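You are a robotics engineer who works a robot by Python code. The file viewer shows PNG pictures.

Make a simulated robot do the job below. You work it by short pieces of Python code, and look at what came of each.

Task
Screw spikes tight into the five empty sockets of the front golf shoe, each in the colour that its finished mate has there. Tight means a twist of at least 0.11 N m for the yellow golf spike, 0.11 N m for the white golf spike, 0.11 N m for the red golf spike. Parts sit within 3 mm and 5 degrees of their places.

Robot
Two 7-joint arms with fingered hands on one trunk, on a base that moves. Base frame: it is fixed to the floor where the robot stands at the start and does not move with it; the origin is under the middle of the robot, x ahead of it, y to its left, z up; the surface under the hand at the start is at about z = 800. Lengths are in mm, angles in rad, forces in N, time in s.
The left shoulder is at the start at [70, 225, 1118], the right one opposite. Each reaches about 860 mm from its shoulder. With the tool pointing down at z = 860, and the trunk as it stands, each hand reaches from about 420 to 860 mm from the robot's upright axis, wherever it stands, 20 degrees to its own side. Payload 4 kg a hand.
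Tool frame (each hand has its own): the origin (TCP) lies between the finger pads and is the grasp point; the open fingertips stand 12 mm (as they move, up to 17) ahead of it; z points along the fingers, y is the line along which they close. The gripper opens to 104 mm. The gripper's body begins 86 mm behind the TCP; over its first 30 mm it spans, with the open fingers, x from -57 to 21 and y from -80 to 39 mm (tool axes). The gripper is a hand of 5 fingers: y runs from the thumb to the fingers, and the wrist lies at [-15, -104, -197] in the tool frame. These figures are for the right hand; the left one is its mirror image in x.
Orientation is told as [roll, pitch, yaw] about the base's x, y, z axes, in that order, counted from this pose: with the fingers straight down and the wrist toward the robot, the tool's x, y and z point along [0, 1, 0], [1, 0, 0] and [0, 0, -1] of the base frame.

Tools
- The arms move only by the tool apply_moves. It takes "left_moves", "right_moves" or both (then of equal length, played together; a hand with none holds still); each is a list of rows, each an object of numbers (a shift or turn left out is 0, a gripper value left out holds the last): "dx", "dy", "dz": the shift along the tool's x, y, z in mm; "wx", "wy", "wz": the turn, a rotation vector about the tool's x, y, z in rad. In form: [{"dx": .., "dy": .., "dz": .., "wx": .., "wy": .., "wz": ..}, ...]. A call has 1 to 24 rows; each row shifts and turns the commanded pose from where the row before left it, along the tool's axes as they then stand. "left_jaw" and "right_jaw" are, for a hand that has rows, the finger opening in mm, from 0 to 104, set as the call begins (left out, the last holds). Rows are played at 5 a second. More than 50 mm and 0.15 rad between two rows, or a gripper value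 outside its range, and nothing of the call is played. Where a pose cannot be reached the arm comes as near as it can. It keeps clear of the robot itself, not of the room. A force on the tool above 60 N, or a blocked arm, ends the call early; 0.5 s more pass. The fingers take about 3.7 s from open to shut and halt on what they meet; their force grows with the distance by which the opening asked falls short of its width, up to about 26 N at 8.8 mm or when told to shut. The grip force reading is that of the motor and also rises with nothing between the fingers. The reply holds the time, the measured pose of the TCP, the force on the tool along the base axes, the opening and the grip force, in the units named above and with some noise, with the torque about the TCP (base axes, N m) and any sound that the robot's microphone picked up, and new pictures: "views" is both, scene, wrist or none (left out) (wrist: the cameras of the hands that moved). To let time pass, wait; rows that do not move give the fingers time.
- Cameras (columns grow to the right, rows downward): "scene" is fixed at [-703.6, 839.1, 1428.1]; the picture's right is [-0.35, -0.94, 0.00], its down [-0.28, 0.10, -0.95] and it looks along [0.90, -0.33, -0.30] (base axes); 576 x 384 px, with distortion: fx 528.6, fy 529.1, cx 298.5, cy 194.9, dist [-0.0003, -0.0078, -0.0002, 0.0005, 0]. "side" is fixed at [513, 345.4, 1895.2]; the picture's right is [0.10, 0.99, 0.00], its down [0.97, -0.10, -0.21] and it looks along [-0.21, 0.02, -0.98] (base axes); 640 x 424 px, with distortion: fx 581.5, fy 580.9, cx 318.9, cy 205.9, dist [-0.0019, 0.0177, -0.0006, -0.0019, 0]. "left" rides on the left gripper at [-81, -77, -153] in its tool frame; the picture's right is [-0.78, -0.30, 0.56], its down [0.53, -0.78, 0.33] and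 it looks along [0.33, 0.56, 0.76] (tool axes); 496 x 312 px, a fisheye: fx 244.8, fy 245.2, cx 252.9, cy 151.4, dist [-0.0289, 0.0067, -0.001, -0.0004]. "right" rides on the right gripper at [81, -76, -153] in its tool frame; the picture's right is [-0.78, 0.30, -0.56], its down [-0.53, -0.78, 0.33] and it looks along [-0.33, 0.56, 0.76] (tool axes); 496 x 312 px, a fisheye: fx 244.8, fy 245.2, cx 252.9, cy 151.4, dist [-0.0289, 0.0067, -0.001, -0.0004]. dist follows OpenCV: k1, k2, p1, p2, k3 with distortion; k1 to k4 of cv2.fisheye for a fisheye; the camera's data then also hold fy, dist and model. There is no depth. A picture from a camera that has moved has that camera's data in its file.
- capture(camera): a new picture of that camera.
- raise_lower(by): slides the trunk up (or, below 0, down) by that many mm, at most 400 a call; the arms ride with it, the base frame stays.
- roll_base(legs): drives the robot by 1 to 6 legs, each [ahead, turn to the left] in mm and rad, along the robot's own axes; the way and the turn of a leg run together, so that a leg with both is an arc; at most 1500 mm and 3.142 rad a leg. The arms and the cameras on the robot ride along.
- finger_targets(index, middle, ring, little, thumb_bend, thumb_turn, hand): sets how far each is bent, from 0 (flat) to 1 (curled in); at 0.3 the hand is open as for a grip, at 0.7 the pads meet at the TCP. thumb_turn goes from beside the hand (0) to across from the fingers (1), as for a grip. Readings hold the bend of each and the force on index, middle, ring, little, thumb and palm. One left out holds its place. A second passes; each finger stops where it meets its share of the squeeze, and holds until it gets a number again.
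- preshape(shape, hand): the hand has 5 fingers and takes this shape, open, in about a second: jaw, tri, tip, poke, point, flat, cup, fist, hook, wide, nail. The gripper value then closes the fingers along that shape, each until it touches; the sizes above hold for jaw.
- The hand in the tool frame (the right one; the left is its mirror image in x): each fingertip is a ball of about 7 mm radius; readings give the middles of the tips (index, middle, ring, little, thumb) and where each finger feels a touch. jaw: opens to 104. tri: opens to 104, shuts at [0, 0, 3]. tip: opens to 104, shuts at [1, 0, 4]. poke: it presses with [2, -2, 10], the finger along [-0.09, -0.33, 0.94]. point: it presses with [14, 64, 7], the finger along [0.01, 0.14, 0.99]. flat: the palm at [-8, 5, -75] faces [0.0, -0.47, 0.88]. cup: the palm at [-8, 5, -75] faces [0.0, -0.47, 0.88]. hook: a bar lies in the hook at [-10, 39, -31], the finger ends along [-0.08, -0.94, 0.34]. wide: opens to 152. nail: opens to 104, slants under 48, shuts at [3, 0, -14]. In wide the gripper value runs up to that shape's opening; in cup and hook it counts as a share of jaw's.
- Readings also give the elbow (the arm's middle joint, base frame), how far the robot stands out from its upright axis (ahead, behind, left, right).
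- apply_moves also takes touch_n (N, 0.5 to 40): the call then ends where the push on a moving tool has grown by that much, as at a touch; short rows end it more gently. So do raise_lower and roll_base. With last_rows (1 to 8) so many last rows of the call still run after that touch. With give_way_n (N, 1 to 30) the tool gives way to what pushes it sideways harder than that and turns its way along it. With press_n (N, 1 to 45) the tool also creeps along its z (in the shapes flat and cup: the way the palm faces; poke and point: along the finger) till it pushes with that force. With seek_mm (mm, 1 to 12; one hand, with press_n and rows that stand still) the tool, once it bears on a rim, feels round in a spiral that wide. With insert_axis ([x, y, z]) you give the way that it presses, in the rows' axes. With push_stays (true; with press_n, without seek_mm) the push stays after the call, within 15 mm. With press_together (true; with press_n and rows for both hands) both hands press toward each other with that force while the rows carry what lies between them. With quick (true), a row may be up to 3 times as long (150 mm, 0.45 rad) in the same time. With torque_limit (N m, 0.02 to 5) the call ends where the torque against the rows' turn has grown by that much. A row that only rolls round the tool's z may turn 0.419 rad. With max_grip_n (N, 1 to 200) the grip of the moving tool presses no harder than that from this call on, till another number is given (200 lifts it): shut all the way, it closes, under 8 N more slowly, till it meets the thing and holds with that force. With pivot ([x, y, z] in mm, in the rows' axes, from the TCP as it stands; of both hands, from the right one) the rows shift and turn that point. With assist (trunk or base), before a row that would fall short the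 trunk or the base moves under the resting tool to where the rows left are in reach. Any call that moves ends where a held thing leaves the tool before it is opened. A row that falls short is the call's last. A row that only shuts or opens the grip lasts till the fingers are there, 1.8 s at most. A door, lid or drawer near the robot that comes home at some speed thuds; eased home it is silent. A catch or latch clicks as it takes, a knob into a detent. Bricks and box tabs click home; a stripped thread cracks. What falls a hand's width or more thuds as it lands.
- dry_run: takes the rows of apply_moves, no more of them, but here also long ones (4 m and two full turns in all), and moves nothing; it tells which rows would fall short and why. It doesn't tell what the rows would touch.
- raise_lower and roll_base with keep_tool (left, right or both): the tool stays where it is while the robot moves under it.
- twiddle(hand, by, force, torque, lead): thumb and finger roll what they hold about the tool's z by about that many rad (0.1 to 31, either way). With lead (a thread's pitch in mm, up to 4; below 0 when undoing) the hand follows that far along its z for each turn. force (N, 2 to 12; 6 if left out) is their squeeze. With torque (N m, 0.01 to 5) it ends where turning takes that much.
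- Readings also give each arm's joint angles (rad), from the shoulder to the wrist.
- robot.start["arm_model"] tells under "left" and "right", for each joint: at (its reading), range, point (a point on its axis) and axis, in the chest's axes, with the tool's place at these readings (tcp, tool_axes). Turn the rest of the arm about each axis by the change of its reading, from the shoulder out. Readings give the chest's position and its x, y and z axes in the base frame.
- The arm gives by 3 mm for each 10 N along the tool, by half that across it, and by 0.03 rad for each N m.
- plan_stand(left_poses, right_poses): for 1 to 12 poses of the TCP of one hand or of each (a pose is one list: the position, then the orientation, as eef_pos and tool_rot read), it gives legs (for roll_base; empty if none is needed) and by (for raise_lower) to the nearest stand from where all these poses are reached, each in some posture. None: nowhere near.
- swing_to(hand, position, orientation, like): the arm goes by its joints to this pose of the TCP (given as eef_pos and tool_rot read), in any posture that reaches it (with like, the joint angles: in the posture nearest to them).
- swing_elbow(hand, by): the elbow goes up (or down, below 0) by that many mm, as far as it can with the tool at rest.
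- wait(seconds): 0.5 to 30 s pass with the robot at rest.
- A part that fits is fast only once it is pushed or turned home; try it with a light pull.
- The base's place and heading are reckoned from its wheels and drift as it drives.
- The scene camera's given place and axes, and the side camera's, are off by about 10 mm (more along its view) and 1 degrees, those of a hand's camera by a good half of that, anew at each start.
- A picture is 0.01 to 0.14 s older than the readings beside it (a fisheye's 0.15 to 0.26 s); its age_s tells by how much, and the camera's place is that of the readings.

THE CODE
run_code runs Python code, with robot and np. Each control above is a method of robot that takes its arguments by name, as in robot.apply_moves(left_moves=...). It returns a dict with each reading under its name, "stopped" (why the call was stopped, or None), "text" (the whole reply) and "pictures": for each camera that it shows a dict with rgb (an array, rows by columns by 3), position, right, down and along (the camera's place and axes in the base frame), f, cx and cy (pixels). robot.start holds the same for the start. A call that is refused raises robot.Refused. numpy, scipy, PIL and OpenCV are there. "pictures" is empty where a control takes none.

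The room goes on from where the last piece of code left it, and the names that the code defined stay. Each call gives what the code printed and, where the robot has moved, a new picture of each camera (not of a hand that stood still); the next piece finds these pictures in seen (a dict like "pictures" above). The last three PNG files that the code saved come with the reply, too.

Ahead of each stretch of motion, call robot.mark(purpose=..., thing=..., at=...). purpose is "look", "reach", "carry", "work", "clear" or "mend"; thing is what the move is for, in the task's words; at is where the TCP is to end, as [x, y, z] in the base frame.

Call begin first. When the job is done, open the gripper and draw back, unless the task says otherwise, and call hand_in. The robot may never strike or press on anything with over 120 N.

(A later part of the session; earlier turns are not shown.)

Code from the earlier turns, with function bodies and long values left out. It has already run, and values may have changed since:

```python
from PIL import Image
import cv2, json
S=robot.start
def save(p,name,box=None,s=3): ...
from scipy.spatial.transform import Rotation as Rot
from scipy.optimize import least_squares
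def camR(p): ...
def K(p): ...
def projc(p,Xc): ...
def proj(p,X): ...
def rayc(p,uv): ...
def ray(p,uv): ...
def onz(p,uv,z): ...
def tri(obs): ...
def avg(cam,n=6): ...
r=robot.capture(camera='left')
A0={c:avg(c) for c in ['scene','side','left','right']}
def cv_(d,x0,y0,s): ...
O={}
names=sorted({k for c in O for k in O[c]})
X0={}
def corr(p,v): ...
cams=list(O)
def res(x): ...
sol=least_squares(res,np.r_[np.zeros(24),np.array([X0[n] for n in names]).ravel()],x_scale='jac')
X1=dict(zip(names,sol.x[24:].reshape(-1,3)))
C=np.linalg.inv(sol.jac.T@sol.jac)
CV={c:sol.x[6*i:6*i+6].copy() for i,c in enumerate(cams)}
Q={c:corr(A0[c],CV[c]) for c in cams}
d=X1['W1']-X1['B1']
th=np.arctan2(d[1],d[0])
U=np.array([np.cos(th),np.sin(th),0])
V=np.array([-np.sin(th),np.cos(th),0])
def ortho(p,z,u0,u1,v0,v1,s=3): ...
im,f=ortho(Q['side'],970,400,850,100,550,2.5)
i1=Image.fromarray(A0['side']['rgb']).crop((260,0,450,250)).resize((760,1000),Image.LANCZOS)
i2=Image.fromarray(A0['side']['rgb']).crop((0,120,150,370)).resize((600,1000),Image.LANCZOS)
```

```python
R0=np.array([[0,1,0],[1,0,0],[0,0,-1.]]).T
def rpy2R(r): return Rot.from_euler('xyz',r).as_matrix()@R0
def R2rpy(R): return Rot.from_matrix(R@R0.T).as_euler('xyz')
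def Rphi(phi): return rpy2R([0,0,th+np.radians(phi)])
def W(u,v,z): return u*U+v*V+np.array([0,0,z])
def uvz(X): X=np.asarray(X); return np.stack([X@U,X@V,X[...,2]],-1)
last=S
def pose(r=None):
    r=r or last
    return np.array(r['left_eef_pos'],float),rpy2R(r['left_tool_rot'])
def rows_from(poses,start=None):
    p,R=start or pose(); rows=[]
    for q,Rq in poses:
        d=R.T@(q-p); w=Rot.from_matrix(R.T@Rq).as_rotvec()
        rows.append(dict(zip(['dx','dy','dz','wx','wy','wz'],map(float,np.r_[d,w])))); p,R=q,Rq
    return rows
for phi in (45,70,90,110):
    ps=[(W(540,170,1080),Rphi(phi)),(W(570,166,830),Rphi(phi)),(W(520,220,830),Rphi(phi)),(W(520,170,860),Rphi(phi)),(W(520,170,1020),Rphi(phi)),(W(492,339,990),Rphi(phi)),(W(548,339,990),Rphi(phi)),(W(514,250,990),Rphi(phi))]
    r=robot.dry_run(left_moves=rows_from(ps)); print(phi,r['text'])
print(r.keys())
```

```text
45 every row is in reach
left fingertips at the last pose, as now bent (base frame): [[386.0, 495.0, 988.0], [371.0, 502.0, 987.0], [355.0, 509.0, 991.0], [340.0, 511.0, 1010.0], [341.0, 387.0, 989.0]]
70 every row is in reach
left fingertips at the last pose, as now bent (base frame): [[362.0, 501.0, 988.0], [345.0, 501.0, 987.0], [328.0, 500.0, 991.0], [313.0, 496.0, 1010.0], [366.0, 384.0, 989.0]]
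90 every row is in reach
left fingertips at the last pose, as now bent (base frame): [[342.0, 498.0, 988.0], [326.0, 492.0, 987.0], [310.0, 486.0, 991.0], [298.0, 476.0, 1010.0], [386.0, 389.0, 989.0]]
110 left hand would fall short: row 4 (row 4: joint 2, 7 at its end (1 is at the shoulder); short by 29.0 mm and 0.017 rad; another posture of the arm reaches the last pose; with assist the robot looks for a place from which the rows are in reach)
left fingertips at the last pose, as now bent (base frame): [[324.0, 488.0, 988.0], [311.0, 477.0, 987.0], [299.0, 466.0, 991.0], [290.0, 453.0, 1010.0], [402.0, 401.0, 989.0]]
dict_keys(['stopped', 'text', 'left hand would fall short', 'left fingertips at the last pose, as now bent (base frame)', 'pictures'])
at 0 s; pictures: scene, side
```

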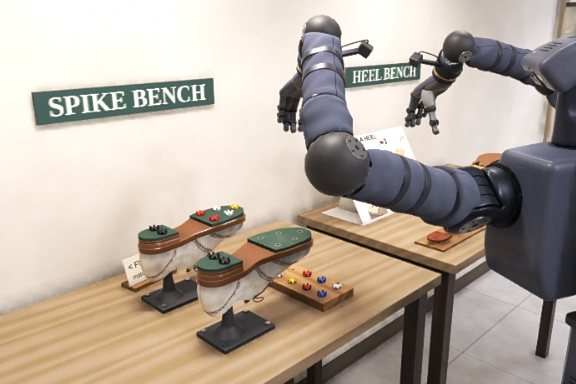

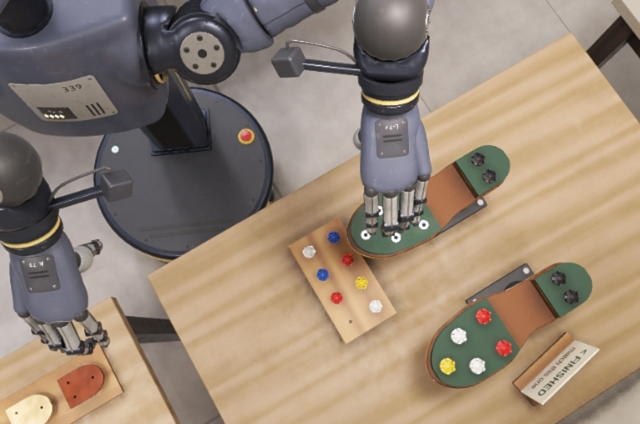

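```python
from scipy.spatial.transform import Slerp
from scipy.interpolate import PchipInterpolator
from scipy.spatial import cKDTree
ol=np.array([(470,692),(520,689),(600,693),(680,705),(740,725),(780,752),(808,790),(823,825),(826,850),(822,880),(800,915),(760,942),(715,957),(650,962),(560,962),(520,958),(470,935),(400,912),(270,916),(140,914),(90,890),(60,830),(90,765),(140,738),(270,732),(400,720)],float)
OL=np.c_[850-ol[:,1]/2.5,550-ol[:,0]/2.5].astype(np.float32)
def shoe_cloud(depth=lambda d,v:957-min(35,np.sqrt(max(d,0))*7)-max(0,v-290)*.4,top=979):
    pts=[]
    for u in np.arange(460,580,3.):
        for v in np.arange(216,380,3.):
            d=cv2.pointPolygonTest(OL,(u,v),True)
            if d>=-.5:
                for z in np.arange(top,depth(d,v)-1,-3.): pts.append(W(u,v,z))
    return np.array(pts)
SH=shoe_cloud()
def seg(P,a,b):
    a=np.array(a,float);b=np.array(b,float);t=np.clip((P-a)@(b-a)/((b-a)@(b-a)),0,1); return np.linalg.norm(P-a-t[:,None]*(b-a),axis=1)
PROF=np.array([(-70,-95),(-25,-131),(39,-86),(55,-45),(45,-10),(20,10),(-20,10),(-50,-30)],float)
def poly_d(P2,poly):
    d=np.min([seg(P2,poly[i],poly[(i+1)%len(poly)]) for i in range(len(poly))],0)
    e=np.roll(poly,-1,0)-poly
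    ins=np.all([(e[i,0]*(P2[:,1]-poly[i,1])-e[i,1]*(P2[:,0]-poly[i,0]))>=0 for i in range(len(poly))],0)
    return np.where(ins,-d,d)
def comb(a,b): return np.hypot(np.maximum(a,0),np.maximum(b,0))+np.minimum(np.maximum(a,b),0)
def clear(p,R,full=False):
    P=(SH-p)@R
    w=np.array([15,-104,-197.]);ax=np.array([0,.6,.8])
    t=(P-w)@ax; rr=np.linalg.norm(P-w-t[:,None]*ax,axis=1)
    d=dict(hand=comb(poly_d(P[:,1:],PROF),np.abs(P[:,0]-17)-41).min(),cyl=comb(rr-35,np.abs(t-52)-52).min(),ball=np.linalg.norm(P-w,axis=1).min()-42,cam=(seg(P,[-86,-85,-165],[15,-70,-150])-22).min())
    return {k:round(float(v),1) for k,v in d.items()} if full else min(d.values())
def path(wps,start=None,step=35,astep=.11,nmin=3):
    p,R=start or pose(); ps=np.array([p]+[w[0] for w in wps]); Rs=Rot.from_matrix([R]+[w[1] for w in wps])
    c=np.r_[0,np.cumsum([max(np.linalg.norm(ps[i+1]-ps[i])/step,(Rs[i].inv()*Rs[i+1]).magnitude()/astep,1e-3) for i in range(len(ps)-1)])]
    f=PchipInterpolator(c,ps); sl=Slerp(c,Rs)
    n=max(nmin,int(np.ceil(c[-1]+1.2)))
    while True:
        wt=np.ones(n); 
        if n>2: wt[0]=.5; wt[-1]=.35
        if n>4: wt[-2]=.75
        t=np.minimum(np.cumsum(wt)/wt.sum()*c[-1],c[-1])
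        out=[(f(x),sl(x).as_matrix()) for x in t]
        rows=rows_from(out,(p,R))
        if all(np.linalg.norm([r['dx'],r['dy'],r['dz']])<48 and np.linalg.norm([r['wx'],r['wy'],r['wz']])<.145 for r in rows): return out
        n+=1
def show(r):
    global last
    last=r; p,R=pose(r)
    print('t',r['clock'],'stop:',r['stopped'],'| pos',p,'uvz',uvz(p),'rot',r['left_tool_rot'],'F',r['left_force'],'T',r['left_wrist_torque'],'w',r['left_gripper_width'],'gf',r['left_gripper_force'],'ff',r['left_finger forces'])
    return r
def go(wps,step=35,astep=.11,nmin=3,minclear=8,**kw):
    ps=path(wps,step=step,astep=astep,nmin=nmin)
    c=min(clear(*q) for q in ps); print('rows',len(ps),'clear',round(c,1))
    assert c>minclear
    return show(robot.apply_moves(left_moves=rows_from(ps),**kw))
for n in ['R2','W1','W2','Y','R1']:
    for phi in (0,20,45,70,90,110):
        print(n,phi,clear(np.r_[X1[n][:2],829],Rphi(phi),True))
```

```text
R2 0 {'hand': 2.5, 'cyl': 6.0, 'ball': 27.3, 'cam': 19.0}
R2 20 {'hand': 10.6, 'cyl': 21.9, 'ball': 53.1, 'cam': 43.8}
R2 45 {'hand': 18.6, 'cyl': 43.1, 'ball': 86.3, 'cam': 72.9}
R2 70 {'hand': 22.3, 'cyl': 62.0, 'ball': 113.8, 'cam': 95.0}
R2 90 {'hand': 31.8, 'cyl': 74.0, 'ball': 127.8, 'cam': 108.0}
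R2 110 {'hand': 43.2, 'cyl': 82.6, 'ball': 137.2, 'cam': 117.0}
W1 0 {'hand': 3.2, 'cyl': -30.9, 'ball': 5.0, 'cam': -18.2}
W1 20 {'hand': 0.0, 'cyl': -12.2, 'ball': 10.6, 'cam': 0.9}
W1 45 {'hand': 5.8, 'cyl': 14.3, 'ball': 39.3, 'cam': 31.3}
W1 70 {'hand': 15.3, 'cyl': 34.7, 'ball': 73.9, 'cam': 61.4}
W1 90 {'hand': 19.1, 'cyl': 51.0, 'ball': 98.4, 'cam': 82.0}
W1 110 {'hand': 23.1, 'cyl': 65.8, 'ball': 117.4, 'cam': 98.9}
W2 0 {'hand': 13.1, 'cyl': 43.1, 'ball': 91.7, 'cam': 74.6}
W2 20 {'hand': 17.9, 'cyl': 57.7, 'ball': 110.1, 'cam': 90.8}
W2 45 {'hand': 33.3, 'cyl': 70.6, 'ball': 125.3, 'cam': 104.8}
W2 70 {'hand': 38.1, 'cyl': 76.7, 'ball': 131.2, 'cam': 111.0}
W2 90 {'hand': 33.2, 'cyl': 76.8, 'ball': 129.7, 'cam': 108.7}
W2 110 {'hand': 34.7, 'cyl': 73.3, 'ball': 123.8, 'cam': 94.2}
Y 0 {'hand': -22.3, 'cyl': -34.2, 'ball': 6.5, 'cam': -21.1}
Y 20 {'hand': -21.6, 'cyl': -26.6, 'ball': 17.0, 'cam': -9.9}
Y 45 {'hand': -16.6, 'cyl': -7.6, 'ball': 39.0, 'cam': 19.2}
Y 70 {'hand': -8.5, 'cyl': 9.5, 'ball': 63.9, 'cam': 41.6}
Y 90 {'hand': -1.9, 'cyl': 24.3, 'ball': 78.6, 'cam': 57.2}
Y 110 {'hand': 7.8, 'cyl': 35.0, 'ball': 91.4, 'cam': 69.2}
R1 0 {'hand': -27.9, 'cyl': -20.7, 'ball': 32.4, 'cam': 4.1}
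R1 20 {'hand': -21.5, 'cyl': -11.1, 'ball': 44.9, 'cam': 17.9}
R1 45 {'hand': -12.2, 'cyl': -1.2, 'ball': 57.4, 'cam': 32.3}
R1 70 {'hand': -5.7, 'cyl': 8.2, 'ball': 66.9, 'cam': 42.4}
R1 90 {'hand': -2.6, 'cyl': 15.8, 'ball': 74.2, 'cam': 50.2}
R1 110 {'hand': -2.1, 'cyl': 17.6, 'ball': 74.6, 'cam': 51.1}
at 0 s; pictures: none, as the robot has not moved
```

```python
robot.mark(purpose='reach',thing='red golf spike',at=[447,390,829])
r=show(robot.preshape(shape='tip',hand='left')); print(r['left_fingertips'])
r=go([(W(570,180,1050),Rphi(40))],left_jaw=42,views='both'); print(r['text'])
L=[A0['left']]
def shot(n=3):
    p=avg('left',n); p['st']=last; L.append(p); return p
p=shot(); save(p,'a.png',None,3)
```

```text
t 0.9 stop: None | pos [ 335.6  431.4 1215.6] uvz [ 485.85  250.37 1215.6 ] rot [-0.001, 0.0, -0.002] F [0.4, 0.2, -0.6] T [0.0, 0.0, 0.01] w 103.1 gf 0.1 ff [0.0, 0.0, 0.0, 0.0, 0.0, 0.1]
[[-1.1, 58.5, 2.9], [9.3, -3.8, -42.8], [26.0, -7.2, -49.5], [36.2, -8.5, -55.0], [0.1, -59.1, 2.2]]
rows 12 clear 61.0
t 3.8 stop: None | pos [ 439.6  402.3 1049.3] uvz [ 567.98  180.26 1049.3 ] rot [0.003, 0.002, 1.129] F [1.4, 0.8, 0.0] T [-0.02, 0.0, 0.03] w 39.4 gf 0.1 ff [0.1, 0.1, 0.0, 0.0, 0.0, 0.0]
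clock: 3.8
left_eef_pos: [439.6, 402.3, 1049.3]
left_tool_rot: [0.003, 0.002, 1.129]
left_force: [1.4, 0.8, 0.0]
left_wrist_torque: [-0.02, 0.0, 0.03]
left_gripper_width: 39.4
left_gripper_force: 0.1
left_shape: tip
left_bend: [0.54, 0.93, 0.95, 0.96, 0.55, 1.0]
left_finger forces: [0.1, 0.1, 0.0, 0.0, 0.0, 0.0]
left_fingertips: [[0.3, 27.2, 4.5], [8.9, -3.0, -47.2], [25.6, -7.3, -55.4], [37.0, -7.9, -62.1], [0.6, -29.4, 2.9]]
left_joint angles: [-0.168, 2.311, 0.246, 2.114, 1.58, -1.391, 1.887]
left_elbow: [127.9, 464.9, 1336.4]
right_eef_pos: [434.5, 80.7, 1187.8]
right_tool_rot: [0.0, 0.0, 0.0]
right_force: [-0.3, -0.8, 0.5]
right_wrist_torque: [0.0, 0.03, -0.05]
right_gripper_width: 103.8
right_gripper_force: 0.0
right_shape: jaw
right_bend: [0.3, 0.3, 0.3, 0.3, 0.3, 0.97]
right_finger forces: [0.1, 0.0, 0.1, 0.0, 0.0, 0.0]
right_fingertips: [[5.9, 58.0, 2.6], [-11.8, 58.4, 4.3], [-28.3, 58.3, -0.1], [-43.2, 57.0, -18.6], [0.2, -59.3, 2.4]]
right_joint angles: [2.168, 0.087, -1.34, 1.611, -1.613, 1.798, -1.628]
right_elbow: [340.7, -237.5, 1307.1]
left joints allow a turn about the tool's z of: [2.967, -1.571]
trunk travel left (down, up): [-613.0, 327.0]
robot x, y, heading: [-0.9, -0.3, 0.003]
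stands out: [510.0, 270.0, 547.0, 308.0]
chest position: [-0.3, -0.0, 1118.6]
chest axes: [[1.0, 0.0, 0.0], [0.0, 1.0, -0.0003], [0.0, 0.0003, 1.0]]
at 4 s; pictures: scene, left, side, a.png
```

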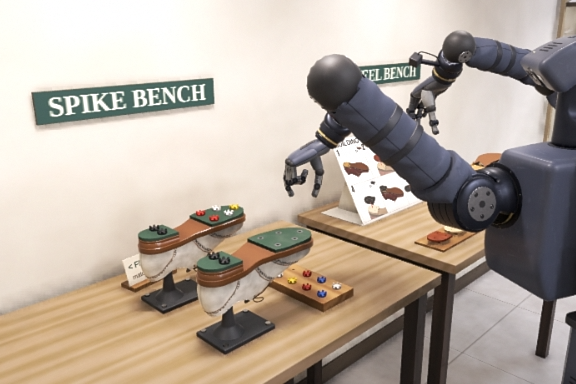

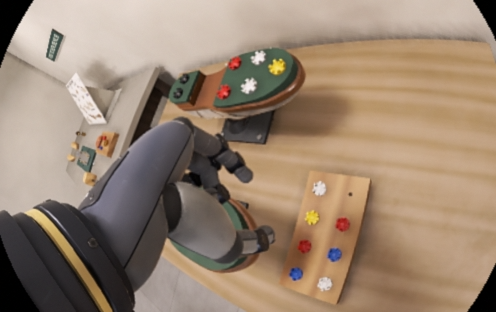

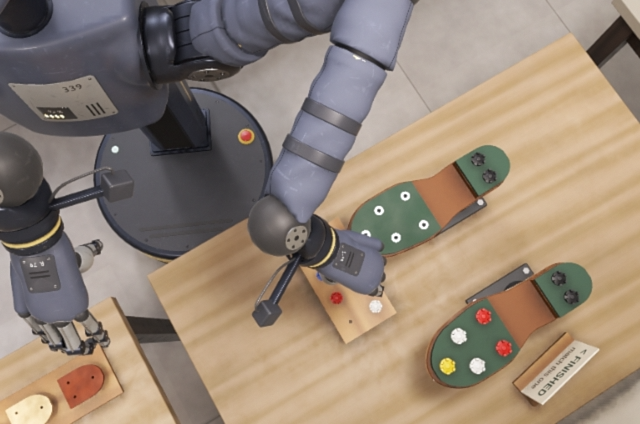

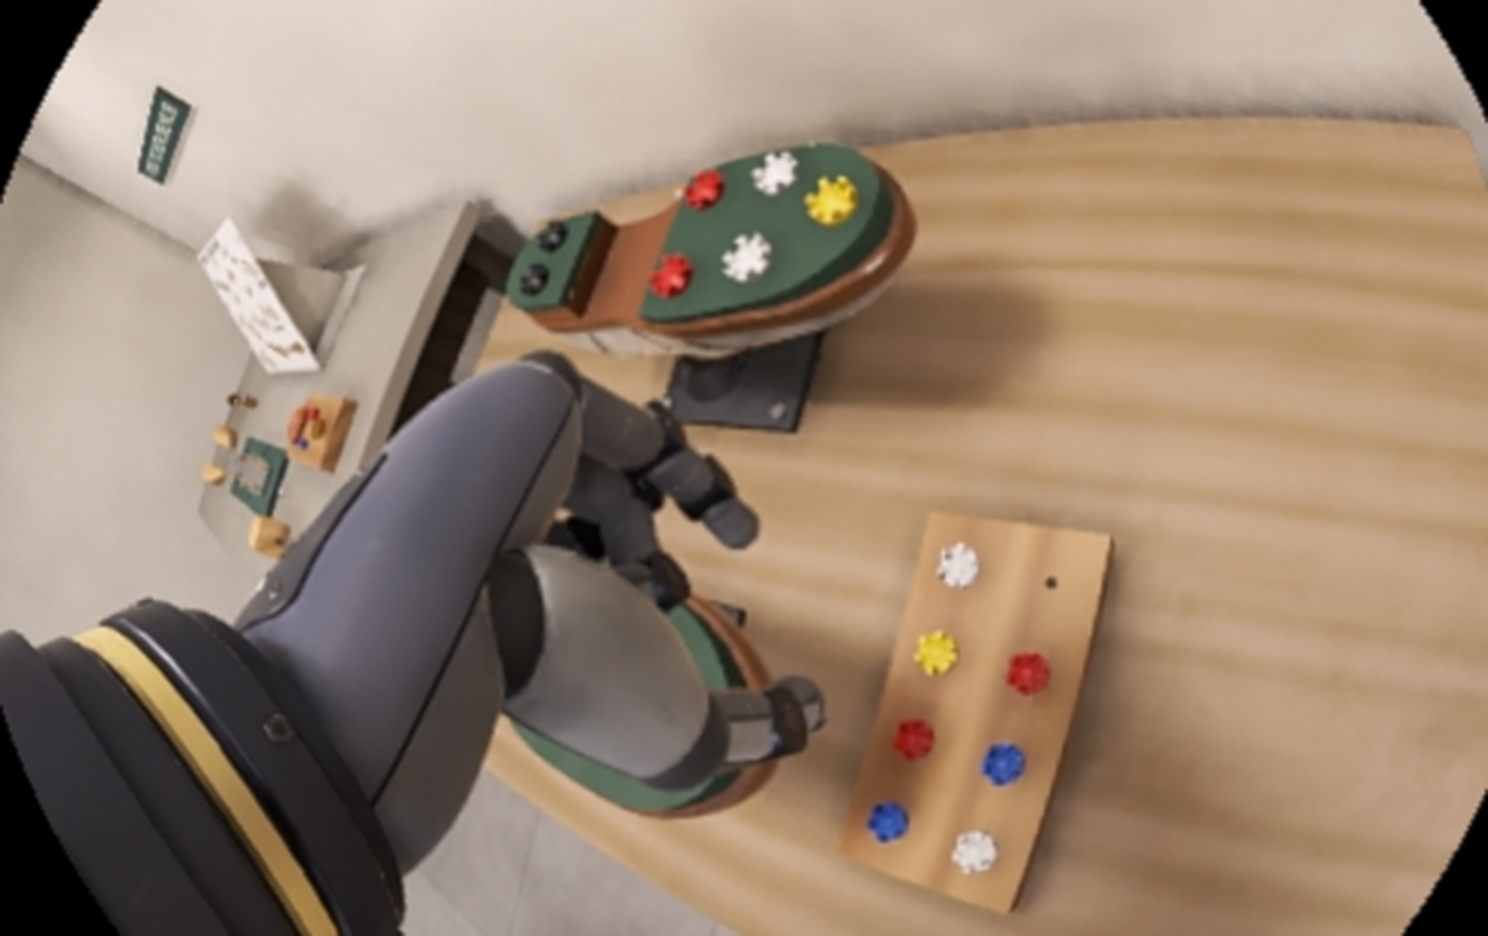

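```python
def dark(p,uv,rad=2.2,it=4):
    g=p['rgb'].astype(np.float32).mean(2); uv=np.array(uv,float)
    for _ in range(it):
        o=np.arange(-rad,rad+.01,.2); xx,yy=np.meshgrid(o,o); m=np.hypot(xx,yy)<=rad
        v=cv2.remap(g,(xx+uv[0]).astype(np.float32),(yy+uv[1]).astype(np.float32),cv2.INTER_CUBIC)
        thr=.45*v[m].min()+.55*np.percentile(v[m],90); w=np.clip(thr-v,0,None)*m
        uv=uv+[(w*xx).sum()/w.sum(),(w*yy).sum()/w.sum()]
    return uv
S1=avg('side',4)
FR=[(c,A0[c],dict(O[c])) for c in cams]
for c,p,o in FR:
    for n in ('T','MF','MN','BF','BN','H'):
        if n in o and c!='scene' and not(c=='side' and n in('T','MF')): o[n]=dark(p,o[n])
FR.append(('side',S1,{n:dark(S1,proj(corr(S1,CV['side']),X1[n])[0]) for n in('MF','MN','BF','BN','H')}))
o=cv_(dict(H=(1051,582),c1=(1112,536),c2=(1010,912),c3=(839,851),c4=(931,513),W1=(958,565),Y=(936,652),R1=(913,738),B1=(888,821),R2=(1028,673),B2=(1004,764),W2=(975,851),mY=(831,200),mWF=(775,172),mWN=(747,257),mRF=(704,189),mRN=(672,276)),0,0,3)
o['H']=dark(L[1],o['H'],3)
FR.append(('left',L[1],o))
SOCK=['T','MF','MN','BF','BN']; RK=['W1','Y','R1','B1','R2','B2','W2']
def bundle(verbose=True):
    global CV,X1,PF
    names=list(X1); nl=[i for i,f in enumerate(FR) if f[0]=='left']
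    def res(x):
        out=[]; Xs=dict(zip(names,x[24:24+3*len(names)].reshape(-1,3))); pf=x[24+3*len(names):].reshape(-1,6)
        for j,(c,p,o) in enumerate(FR):
            i=cams.index(c); v=x[6*i:6*i+6]
            if c=='left': v=v+pf[nl.index(j)]
            w=np.array([1/.15 if n in SOCK+['H'] else 1/.45 for n in o])
            out+=list(((proj(corr(p,v),np.array([Xs[n] for n in o]))-np.array(list(o.values())))*w[:,None]).ravel())
        for i,c in enumerate(cams):
            v=x[6*i:6*i+6]; k=1 if c in('scene','side') else .55
            out+=list(v[:3]/(k*np.array([6,6,9])))+list(v[3:]/(k*.011))
        out+=list((pf/[.3,.3,.3,.0012,.0012,.0012]).ravel())
        for g,s in((SOCK,.05),(RK,.2),(['H','c1','c2','c3','c4'],.3),(['mY','mWN','mWF','mRN','mRF'],.3)):
            z=np.array([Xs[n][2] for n in g]); out+=list((z-z.mean())/s)
        for f in EXTRA: out+=list(f(x,Xs))
        return np.array(out)
    s=least_squares(res,np.r_[np.concatenate([CV[c] for c in cams]),np.array([X1[n] for n in names]).ravel(),np.zeros(6*len(nl))],x_scale='jac',loss='soft_l1',f_scale=2)
    CV={c:s.x[6*i:6*i+6].copy() for i,c in enumerate(cams)}; X1=dict(zip(names,s.x[24:24+3*len(names)].reshape(-1,3))); PF=s.x[24+3*len(names):].reshape(-1,6)
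    sd=np.sqrt(np.diag(np.linalg.inv(s.jac.T@s.jac)))
    if verbose:
        print('cost',s.cost,'left',CV['left'][:3],np.degrees(CV['left'][3:]),'sd',sd[:3])
        for n in SOCK+['H']+RK+['mY']: i=names.index(n); print(n,X1[n],uvz(X1[n]),sd[24+3*i:27+3*i])
EXTRA=[]
bundle()
def tips(r=None):
    r=r or last; p,R=pose(r); return p+np.array(r['left_fingertips'])@R.T
def overlay(p,cam,pts,box,s,name,rad=None):
    q=corr(p,CV[cam]); im=np.array(Image.fromarray(p['rgb']).crop(box).resize(((box[2]-box[0])*s,(box[3]-box[1])*s),Image.BICUBIC))
    for X in pts:
        uv=(proj(q,X)[0]+.5-box[:2])*s; cv2.circle(im,tuple(int(round(a)) for a in uv),2,(0,255,0),-1)
        if rad: cv2.circle(im,tuple(int(round(a)) for a in uv),int(rad/np.linalg.norm(X-q['position'])*p['f']*s),(0,255,0),1)
    if name: Image.fromarray(im).save(name)
    return im
overlay(L[1],'left',tips()[[0,4]],(190,130,310,270),8,'a.png',7)
save(seen['scene'],'b.png',(270,90,380,210),9)
```

```text
cost 24.897804564796772 left [ 3.22 -4.12 -5.58] [ 0.09 -0.14  0.09] sd [2.14 1.84 2.49]
T [364.15 440.58 977.81] [515.61 246.7  977.81] [0.92 0.85 3.45]
MF [373.51 488.78 977.82] [544.36 286.51 977.82] [0.9  0.83 3.45]
MN [326.5  467.06 977.82] [492.58 286.56 977.82] [0.94 0.86 3.45]
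BF [357.69 536.63 977.82] [550.12 336.58 977.82] [0.92 0.86 3.45]
BN [306.53 513.12 977.83] [493.81 336.74 977.83] [0.97 0.89 3.45]
H [495.84 409.06 817.08] [621.85 162.75 817.08] [1.02 1.01 3.99]
W1 [473.51 458.43 822.4 ] [622.34 216.93 822.4 ] [1.06 1.07 3.94]
Y [428.08 437.25 822.39] [572.22 216.81 822.39] [1.03 1.03 3.94]
R1 [382.64 416.09 822.37] [522.09 216.71 822.37] [1.04 1.05 3.94]
B1 [337.39 395.17 822.35] [472.24 216.75 822.35] [1.1  1.09 3.94]
R2 [450.41 387.99 822.38] [571.77 162.72 822.38] [1.06 1.08 3.94]
B2 [405.21 366.97 822.37] [521.92 162.66 822.37] [1.06 1.11 3.94]
W2 [359.9  346.2  822.41] [472.08 162.86 822.41] [1.12 1.16 3.94]
mY [580.1  540.93 982.04] [753.74 246.99 982.04] [1.25 1.2  3.5 ]
at 4 s; pictures: a.png, b.png
```

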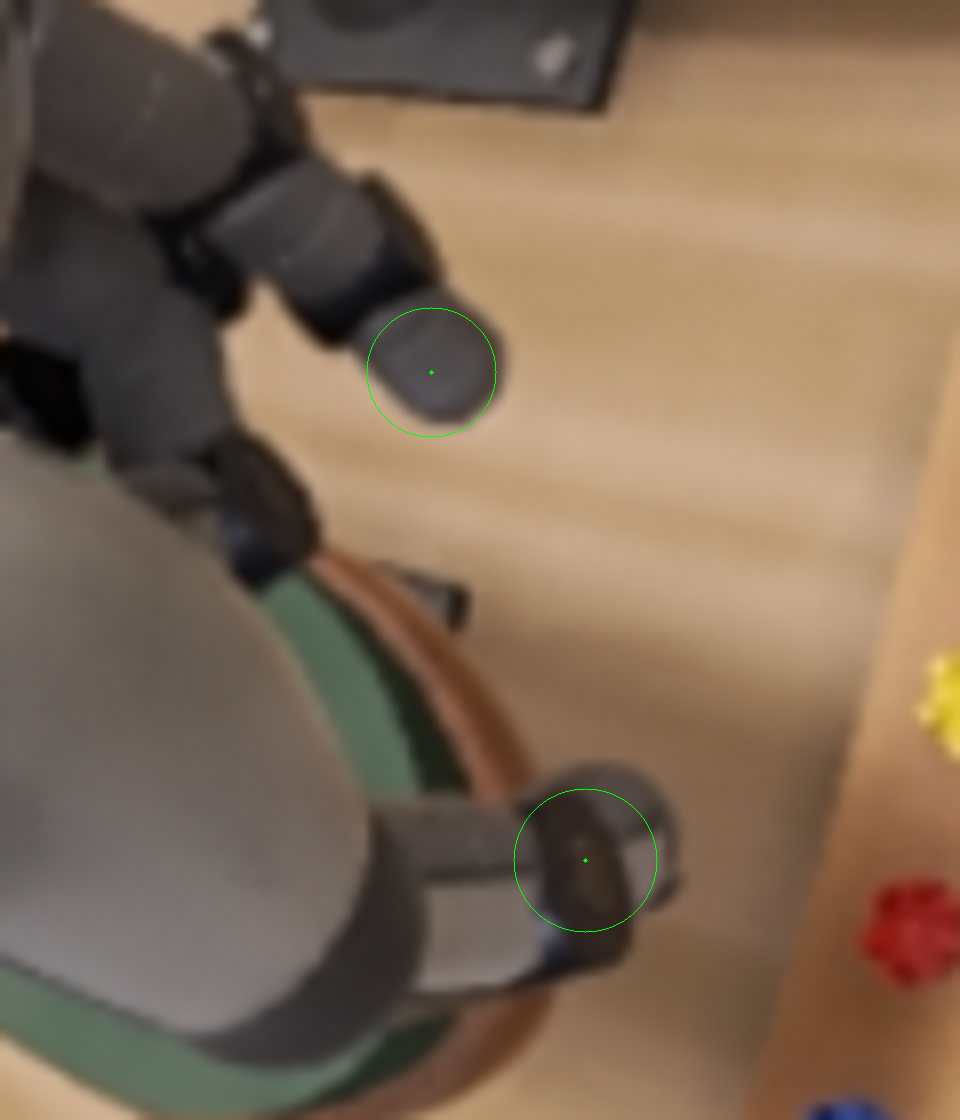

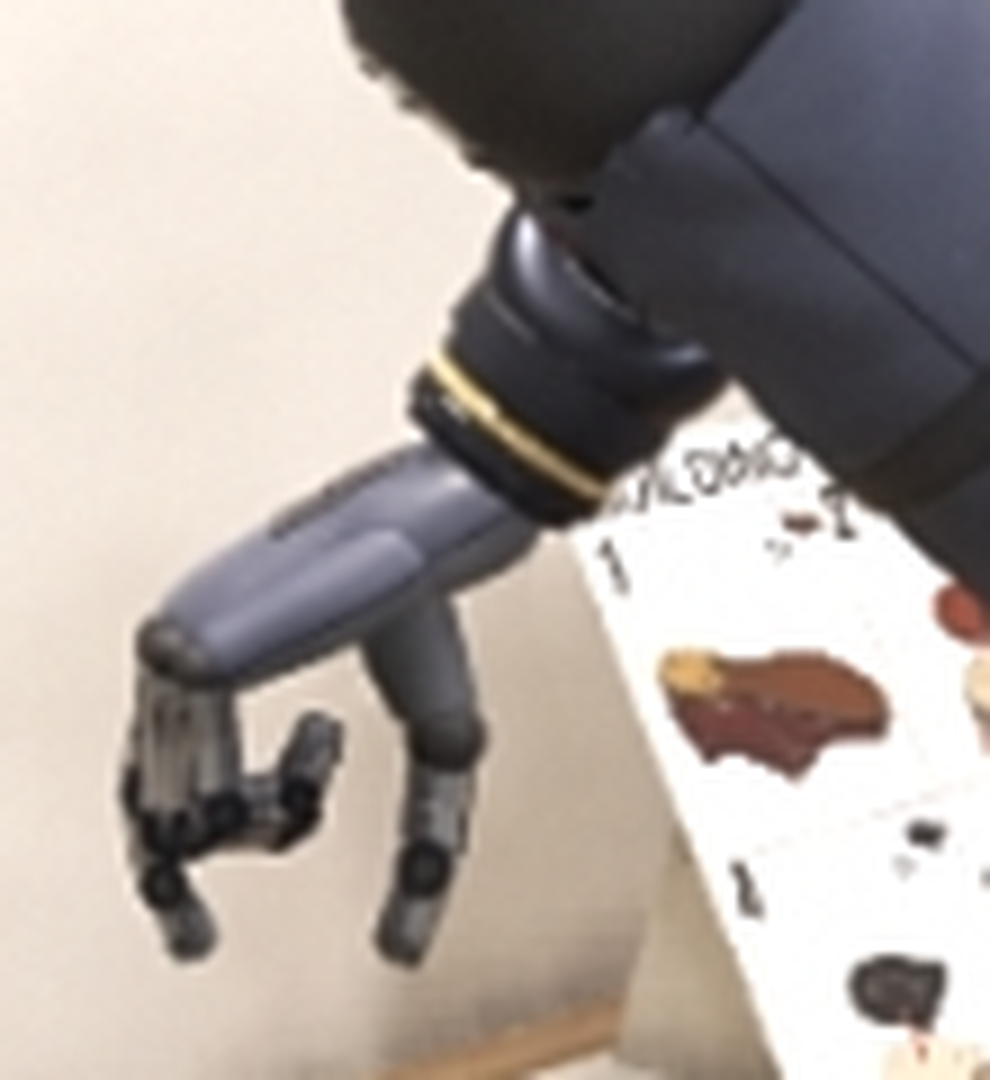

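```python
TIPOBS=[(L[1],0,np.array([440/8+189.5,358/8+129.5])),(L[1],4,np.array([607/8+189.5,835/8+129.5]))]
def tipres(x,Xs):
    return np.concatenate([(proj(corr(p,x[:6]),tips(p['st'])[i])[0]-uv)/1.0 for p,i,uv in TIPOBS])
EXTRA=[tipres]; bundle()
OL0=OL.copy()
def reshoe():
    global OL,SH
    OL=(OL0+(uvz(X1['T'])[:2]-[514.1,249.5])).astype(np.float32); SH=shoe_cloud()
reshoe()
t=X1['R2']
r=go([(W(574,155,960),Rphi(58)),(np.r_[t[:2],865],Rphi(62))],views='both')
print(r['left_joint angles'],r['left_fingertips'])
p=shot(); overlay(p,'left',[X1[n] for n in RK+['H']],(0,0,496,312),3,'a.png'); save(p,'b.png',(220,130,360,290),7)
```

```text
cost 27.246857271855113 left [ 1.5  -2.31 -7.02] [ 0.25 -0.04  0.07] sd [0.81 0.93 1.81]
T [363.01 440.82 979.29] [514.68 247.4  979.29] [0.65 0.78 1.69]
MF [372.44 488.96 979.3 ] [543.47 287.12 979.3 ] [0.65 0.79 1.69]
MN [325.42 467.33 979.3 ] [491.71 287.26 979.3 ] [0.68 0.81 1.69]
BF [356.7  536.78 979.3 ] [549.29 337.13 979.3 ] [0.71 0.85 1.69]
BN [305.54 513.36 979.31] [493.02 337.38 979.31] [0.74 0.87 1.69]
H [494.82 408.71 818.61] [620.78 162.86 818.61] [0.88 0.92 2.13]
W1 [472.55 458.08 823.92] [621.33 217.02 823.92] [0.94 1.01 2.07]
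Y [427.11 436.99 823.92] [571.22 216.98 823.92] [0.9  0.97 2.07]
R1 [381.67 415.89 823.89] [521.12 216.94 823.89] [0.91 0.98 2.07]
B1 [336.42 395.03 823.87] [471.31 217.03 823.87] [0.97 1.02 2.07]
R2 [449.37 387.7  823.9 ] [570.7 162.9 823.9] [0.92 0.98 2.07]
B2 [404.15 366.75 823.9 ] [520.87 162.9  823.9 ] [0.92 1.   2.07]
W2 [358.85 346.05 823.93] [471.07 163.16 823.93] [0.98 1.04 2.07]
mY [579.08 540.79 983.43] [752.75 247.29 983.43] [1.09 1.2  1.8 ]
rows 7 clear 3.0
Traceback (most recent call last):
  File "code9", line 12, in <module>
    r=go([(W(574,155,960),Rphi(58)),(np.r_[t[:2],865],Rphi(62))],views='both')
  File "code6", line 53, in go
    assert c>minclear
           ^^^^^^^^^^
AssertionError
at 4 s; pictures: none, as the robot has not moved
```

```python
sc=seen['scene']; q=corr(sc,CV['scene']); p0,Rr=pose()
def ontool(uv,x):
    d=ray(q,uv)[0]@Rr; o=(q['position']-p0)@Rr; return o+d*(x-o[0])/d[0]
print((q['position']-p0)@Rr)
for nm,uv,x in [('idx',(189,935),0),('th',(402,942),0),('pip',(122,790),0),('pipm',(135,840),15),('kn',(138,635),15),('kn2',(158,608),15),('b1',(205,560),15),('b2',(300,500),15),('b3',(380,455),15),('b4',(425,438),15),('c0',(408,400),15),('c1',(415,375),15),('c2',(470,265),15),('c3',(515,210),15),('mid',(160,858),15),('mid2',(280,848),15)]:
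    print(nm,ontool(np.array(uv)/9+[269.5,89.5],x))
r=go([(W(582,140,960),Rphi(58)),(np.r_[t[:2],862],Rphi(65))],views='both')
print(r['left_joint angles'],r['left_fingertips'])
p=shot(); overlay(p,'left',[X1[n] for n in RK+['H']],(0,0,496,312),3,'a.png'); save(p,'b.png',(220,130,360,290),7)
```

```text
[1217.18  -87.68 -369.06]
idx [ 0.   29.88  7.5 ]
th [  0.   -27.46   8.21]
pip [  0.    47.53 -32.55]
pipm [ 15.    42.57 -23.08]
kn [ 15.    41.19 -78.63]
kn2 [ 15.    35.88 -85.92]
b1 [ 15.    23.52 -98.85]
b2 [  15.     -1.17 -115.  ]
b3 [  15.    -21.75 -127.02]
b4 [  15.    -33.27 -131.59]
c0 [  15.    -28.85 -141.37]
c1 [  15.    -30.6  -147.83]
c2 [  15.    -44.34 -176.08]
c3 [  15.    -55.54 -190.08]
mid [ 15.    35.98 -18.26]
mid2 [ 15.     4.15 -21.65]
rows 7 clear 3.6
Traceback (most recent call last):
  File "code10", line 8, in <module>
    r=go([(W(582,140,960),Rphi(58)),(np.r_[t[:2],862],Rphi(65))],views='both')
  File "code6", line 53, in go
    assert c>minclear
           ^^^^^^^^^^
AssertionError
at 4 s; pictures: none, as the robot has not moved
```

```python
PROF=np.array([(-70,-100),(-36,-136),(-24,-131),(-3,-119),(21,-103),(39,-85),(47,-36),(35,10),(-36,10),(-52,-50)],float)
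for wp in [(582,140,960,58),(590,135,975,62),(595,130,975,65),(600,140,975,65)]:
    ps=path([(W(*wp[:3]),Rphi(wp[3])),(W(590,138,905),Rphi(70)),(np.r_[t[:2],858],Rphi(70))])
    print(wp,[round(clear(*q)) for q in ps])
for q in ps: print(uvz(q[0]),clear(*q,True))
```

```text
(582, 140, 960, 58) [45, 23, 26, 27, 29, 27, 13, 6]
(590, 135, 975, 62) [54, 43, 37, 37, 32, 30, 26, 13, 6]
(595, 130, 975, 65) [56, 48, 44, 43, 39, 32, 25, 12, 6]
(600, 140, 975, 65) [56, 46, 38, 38, 36, 31, 26, 13, 6]
[ 575.84  172.51 1044.4 ] {'hand': 55.9, 'cyl': 174.7, 'ball': 241.6, 'cam': 209.1}
[ 588.49  159.2  1029.77] {'hand': 46.3, 'cyl': 170.1, 'ball': 237.5, 'cam': 204.1}
[ 596.72  148.97 1010.05] {'hand': 38.2, 'cyl': 162.1, 'ball': 229.7, 'cam': 196.4}
[600.16 142.06 986.84] {'hand': 37.8, 'cyl': 152.0, 'ball': 219.6, 'cam': 186.4}
[598.49 138.39 959.27] {'hand': 36.1, 'cyl': 137.0, 'ball': 204.5, 'cam': 171.8}
[593.07 137.19 922.03] {'hand': 31.2, 'cyl': 115.1, 'ball': 181.9, 'cam': 150.8}
[585.62 142.08 889.26] {'hand': 25.9, 'cyl': 94.5, 'ball': 159.2, 'cam': 130.7}
[575.91 155.17 867.54] {'hand': 13.0, 'cyl': 73.6, 'ball': 136.4, 'cam': 109.5}
[570.7 162.9 858. ] {'hand': 6.4, 'cyl': 63.4, 'ball': 125.0, 'cam': 99.0}
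at 4 s; pictures: none, as the robot has not moved
```

```python
r=go([(W(588,143,965),Rphi(60)),(W(589,146,895),Rphi(70)),(W(580,159.5,848),Rphi(70))],views='both')
print(r['left_joint angles'],r['left_fingertips'])
p=shot(); overlay(p,'left',[X1[n] for n in RK+['H']],(0,0,496,312),3,'a.png'); save(p,'b.png',(210,100,370,270),7)
```

```text
rows 8 clear 17.0
t 5.8 stop: None | pos [461.2 390.4 848.7] uvz [582.58 160.38 848.7 ] rot [-0.002, -0.003, 1.661] F [-0.4, 0.3, 0.2] T [0.0, 0.01, 0.03] w 39.4 gf 0.0 ff [0.1, 0.0, 0.1, 0.0, 0.0, 0.0]
[-0.958, 2.375, 0.483, 1.936, 1.45, -1.415, 2.66] [[0.3, 27.2, 4.5], [8.9, -3.0, -47.2], [25.6, -7.3, -55.4], [37.0, -7.9, -62.1], [0.6, -29.4, 2.9]]
at 6 s; pictures: scene, left, side, a.png, b.png
```

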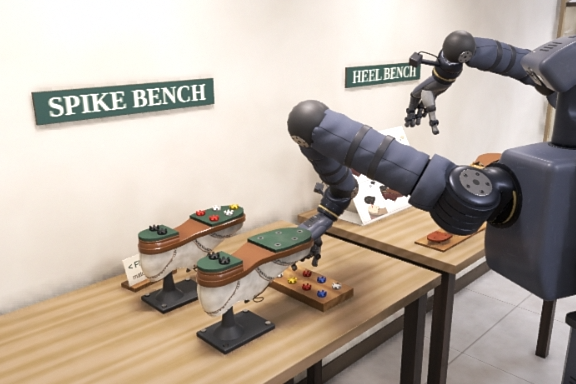

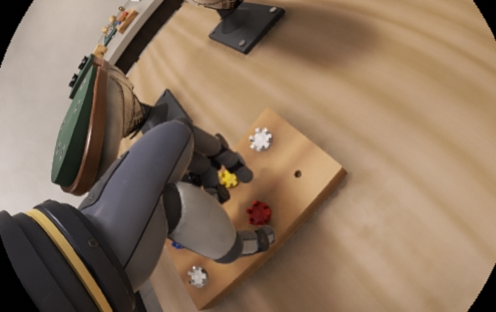

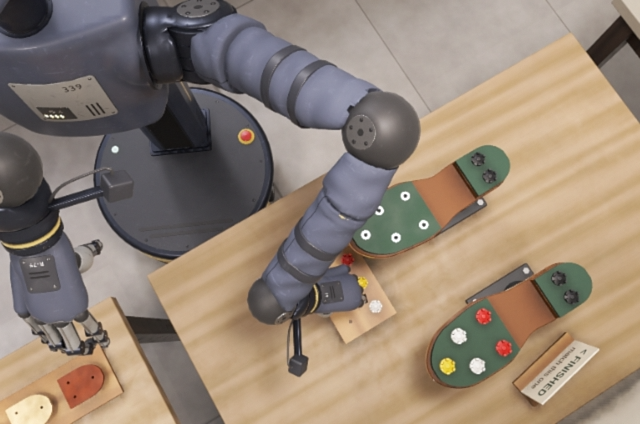

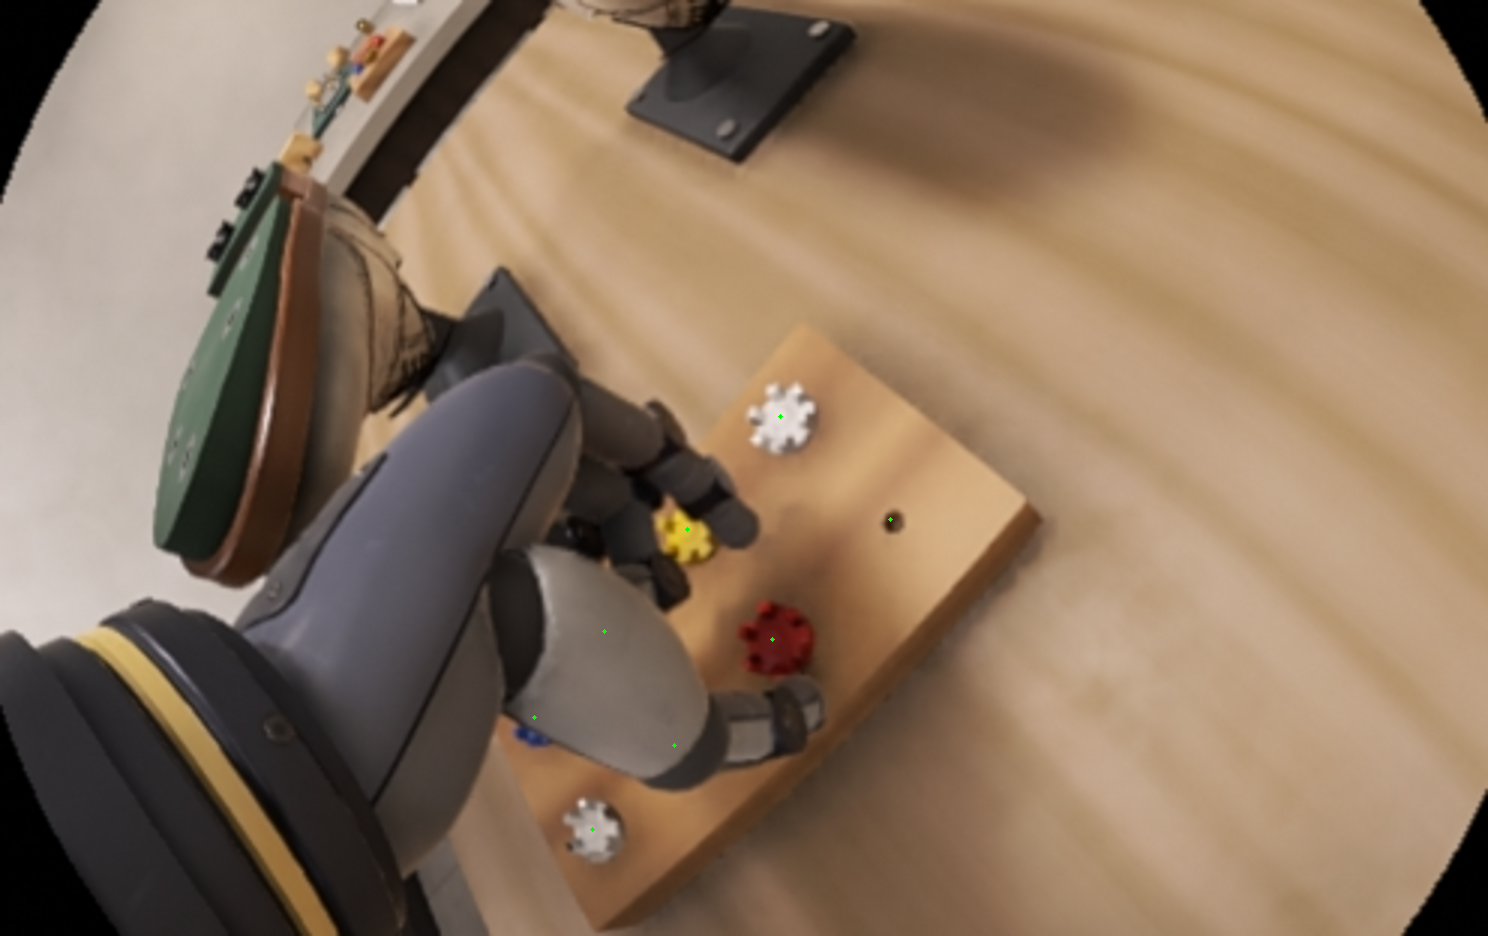

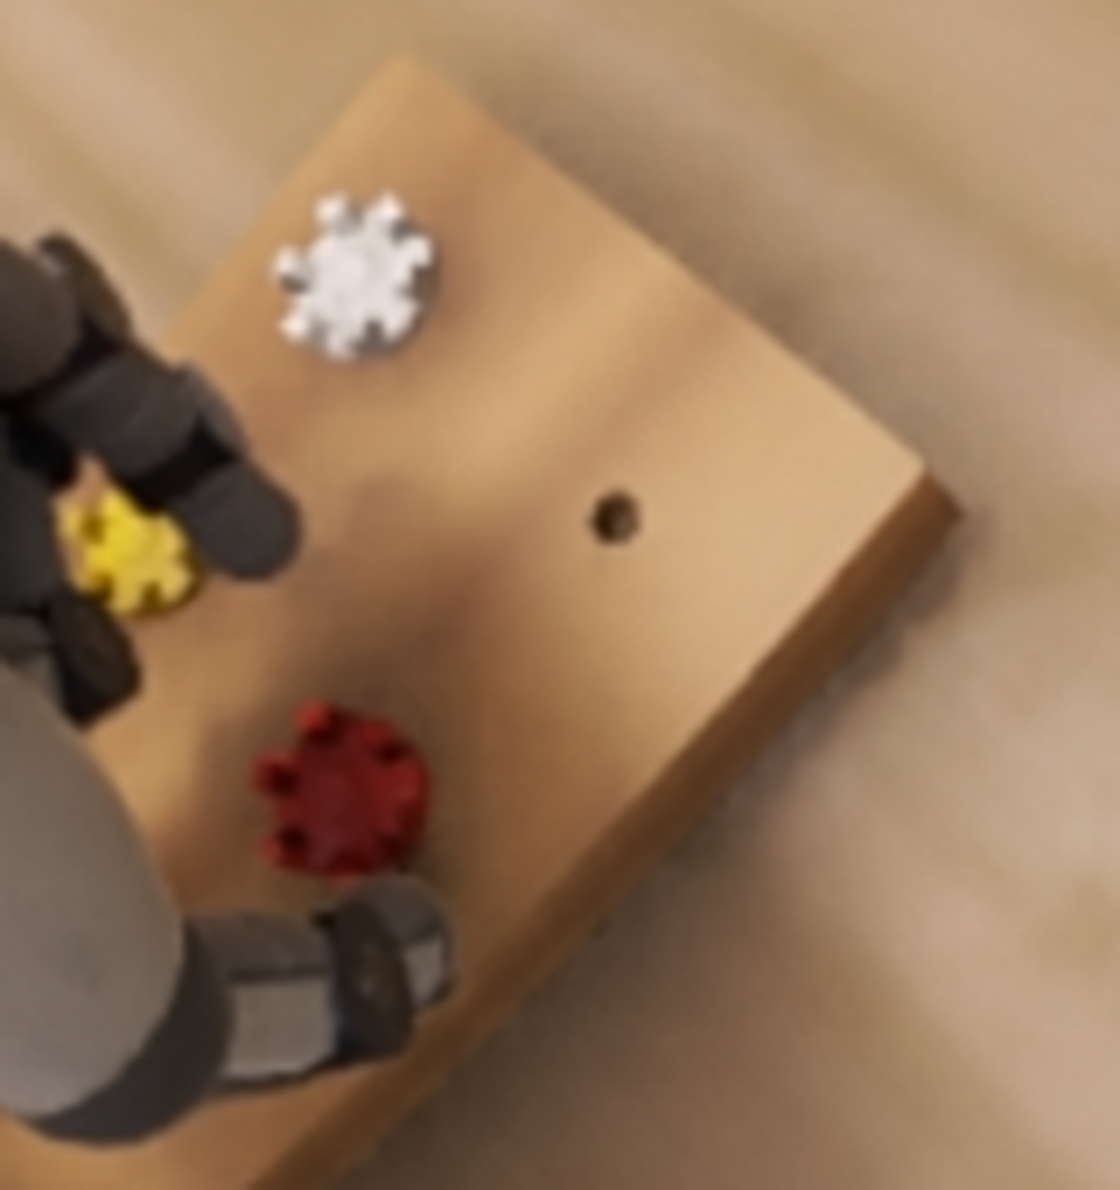

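```python
o=cv_(dict(H=(614,518),W1=(357,276),R2=(344,794),c1=(924,466),c4=(402,52)),210,100,7)
o.update(cv_(dict(W2=(593,831)),0,0,3))
FR.append(('left',L[2],o))
S2=avg('side',4)
FR.append(('side',S2,{n:dark(S2,proj(corr(S2,CV['side']),X1[n])[0]) for n in('T','MF','BF','BN','H')}))
bundle(); reshoe(); print(PF)
print(L[2]['position'],last['pictures']['left']['position'])
save(L[2],'a.png',(235,115,285,165),16)
save(L[2],'b.png',(30,40,170,210),6)
```

```text
cost 29.9316095782273 left [ 1.3  -2.58 -7.34] [0.22 0.04 0.03] sd [0.79 0.87 1.6 ]
T [363.14 440.53 978.62] [514.67 247.09 978.62] [0.57 0.63 1.46]
MF [372.55 488.77 978.63] [543.49 286.9  978.63] [0.59 0.63 1.46]
MN [325.43 467.09 978.63] [491.62 287.03 978.63] [0.6  0.68 1.46]
BF [356.78 536.7  978.63] [549.32 337.01 978.63] [0.65 0.68 1.46]
BN [305.51 513.24 978.64] [492.94 337.28 978.64] [0.65 0.74 1.46]
H [495.27 408.16 817.36] [620.96 162.17 817.36] [0.68 0.67 1.57]
W1 [473.   457.72 822.75] [621.58 216.5  822.75] [0.73 0.75 1.52]
Y [427.4  436.55 822.75] [571.31 216.46 822.75] [0.8  0.79 1.52]
R1 [381.83 415.4  822.72] [521.07 216.42 822.72] [0.81 0.81 1.52]
B1 [336.47 394.49 822.71] [471.12 216.52 822.71] [0.85 0.86 1.52]
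R2 [450.01 387.24 822.7 ] [571.1  162.22 822.7 ] [0.75 0.71 1.52]
B2 [404.37 366.13 822.73] [520.81 162.25 822.73] [0.82 0.79 1.52]
W2 [358.78 345.46 822.8 ] [470.75 162.65 822.8 ] [0.89 0.81 1.51]
mY [579.65 540.77 982.76] [753.26 247.03 982.76] [0.91 0.99 1.61]
[[ 0.1  -0.05 -0.05  0.    0.   -0.  ]
 [ 0.04 -0.02  0.04  0.    0.    0.  ]
 [-0.06 -0.08  0.02  0.   -0.   -0.  ]]
[ 549.6  321.2 1003. ] [ 549.6  321.2 1003. ]
at 6 s; pictures: a.png, b.png
```

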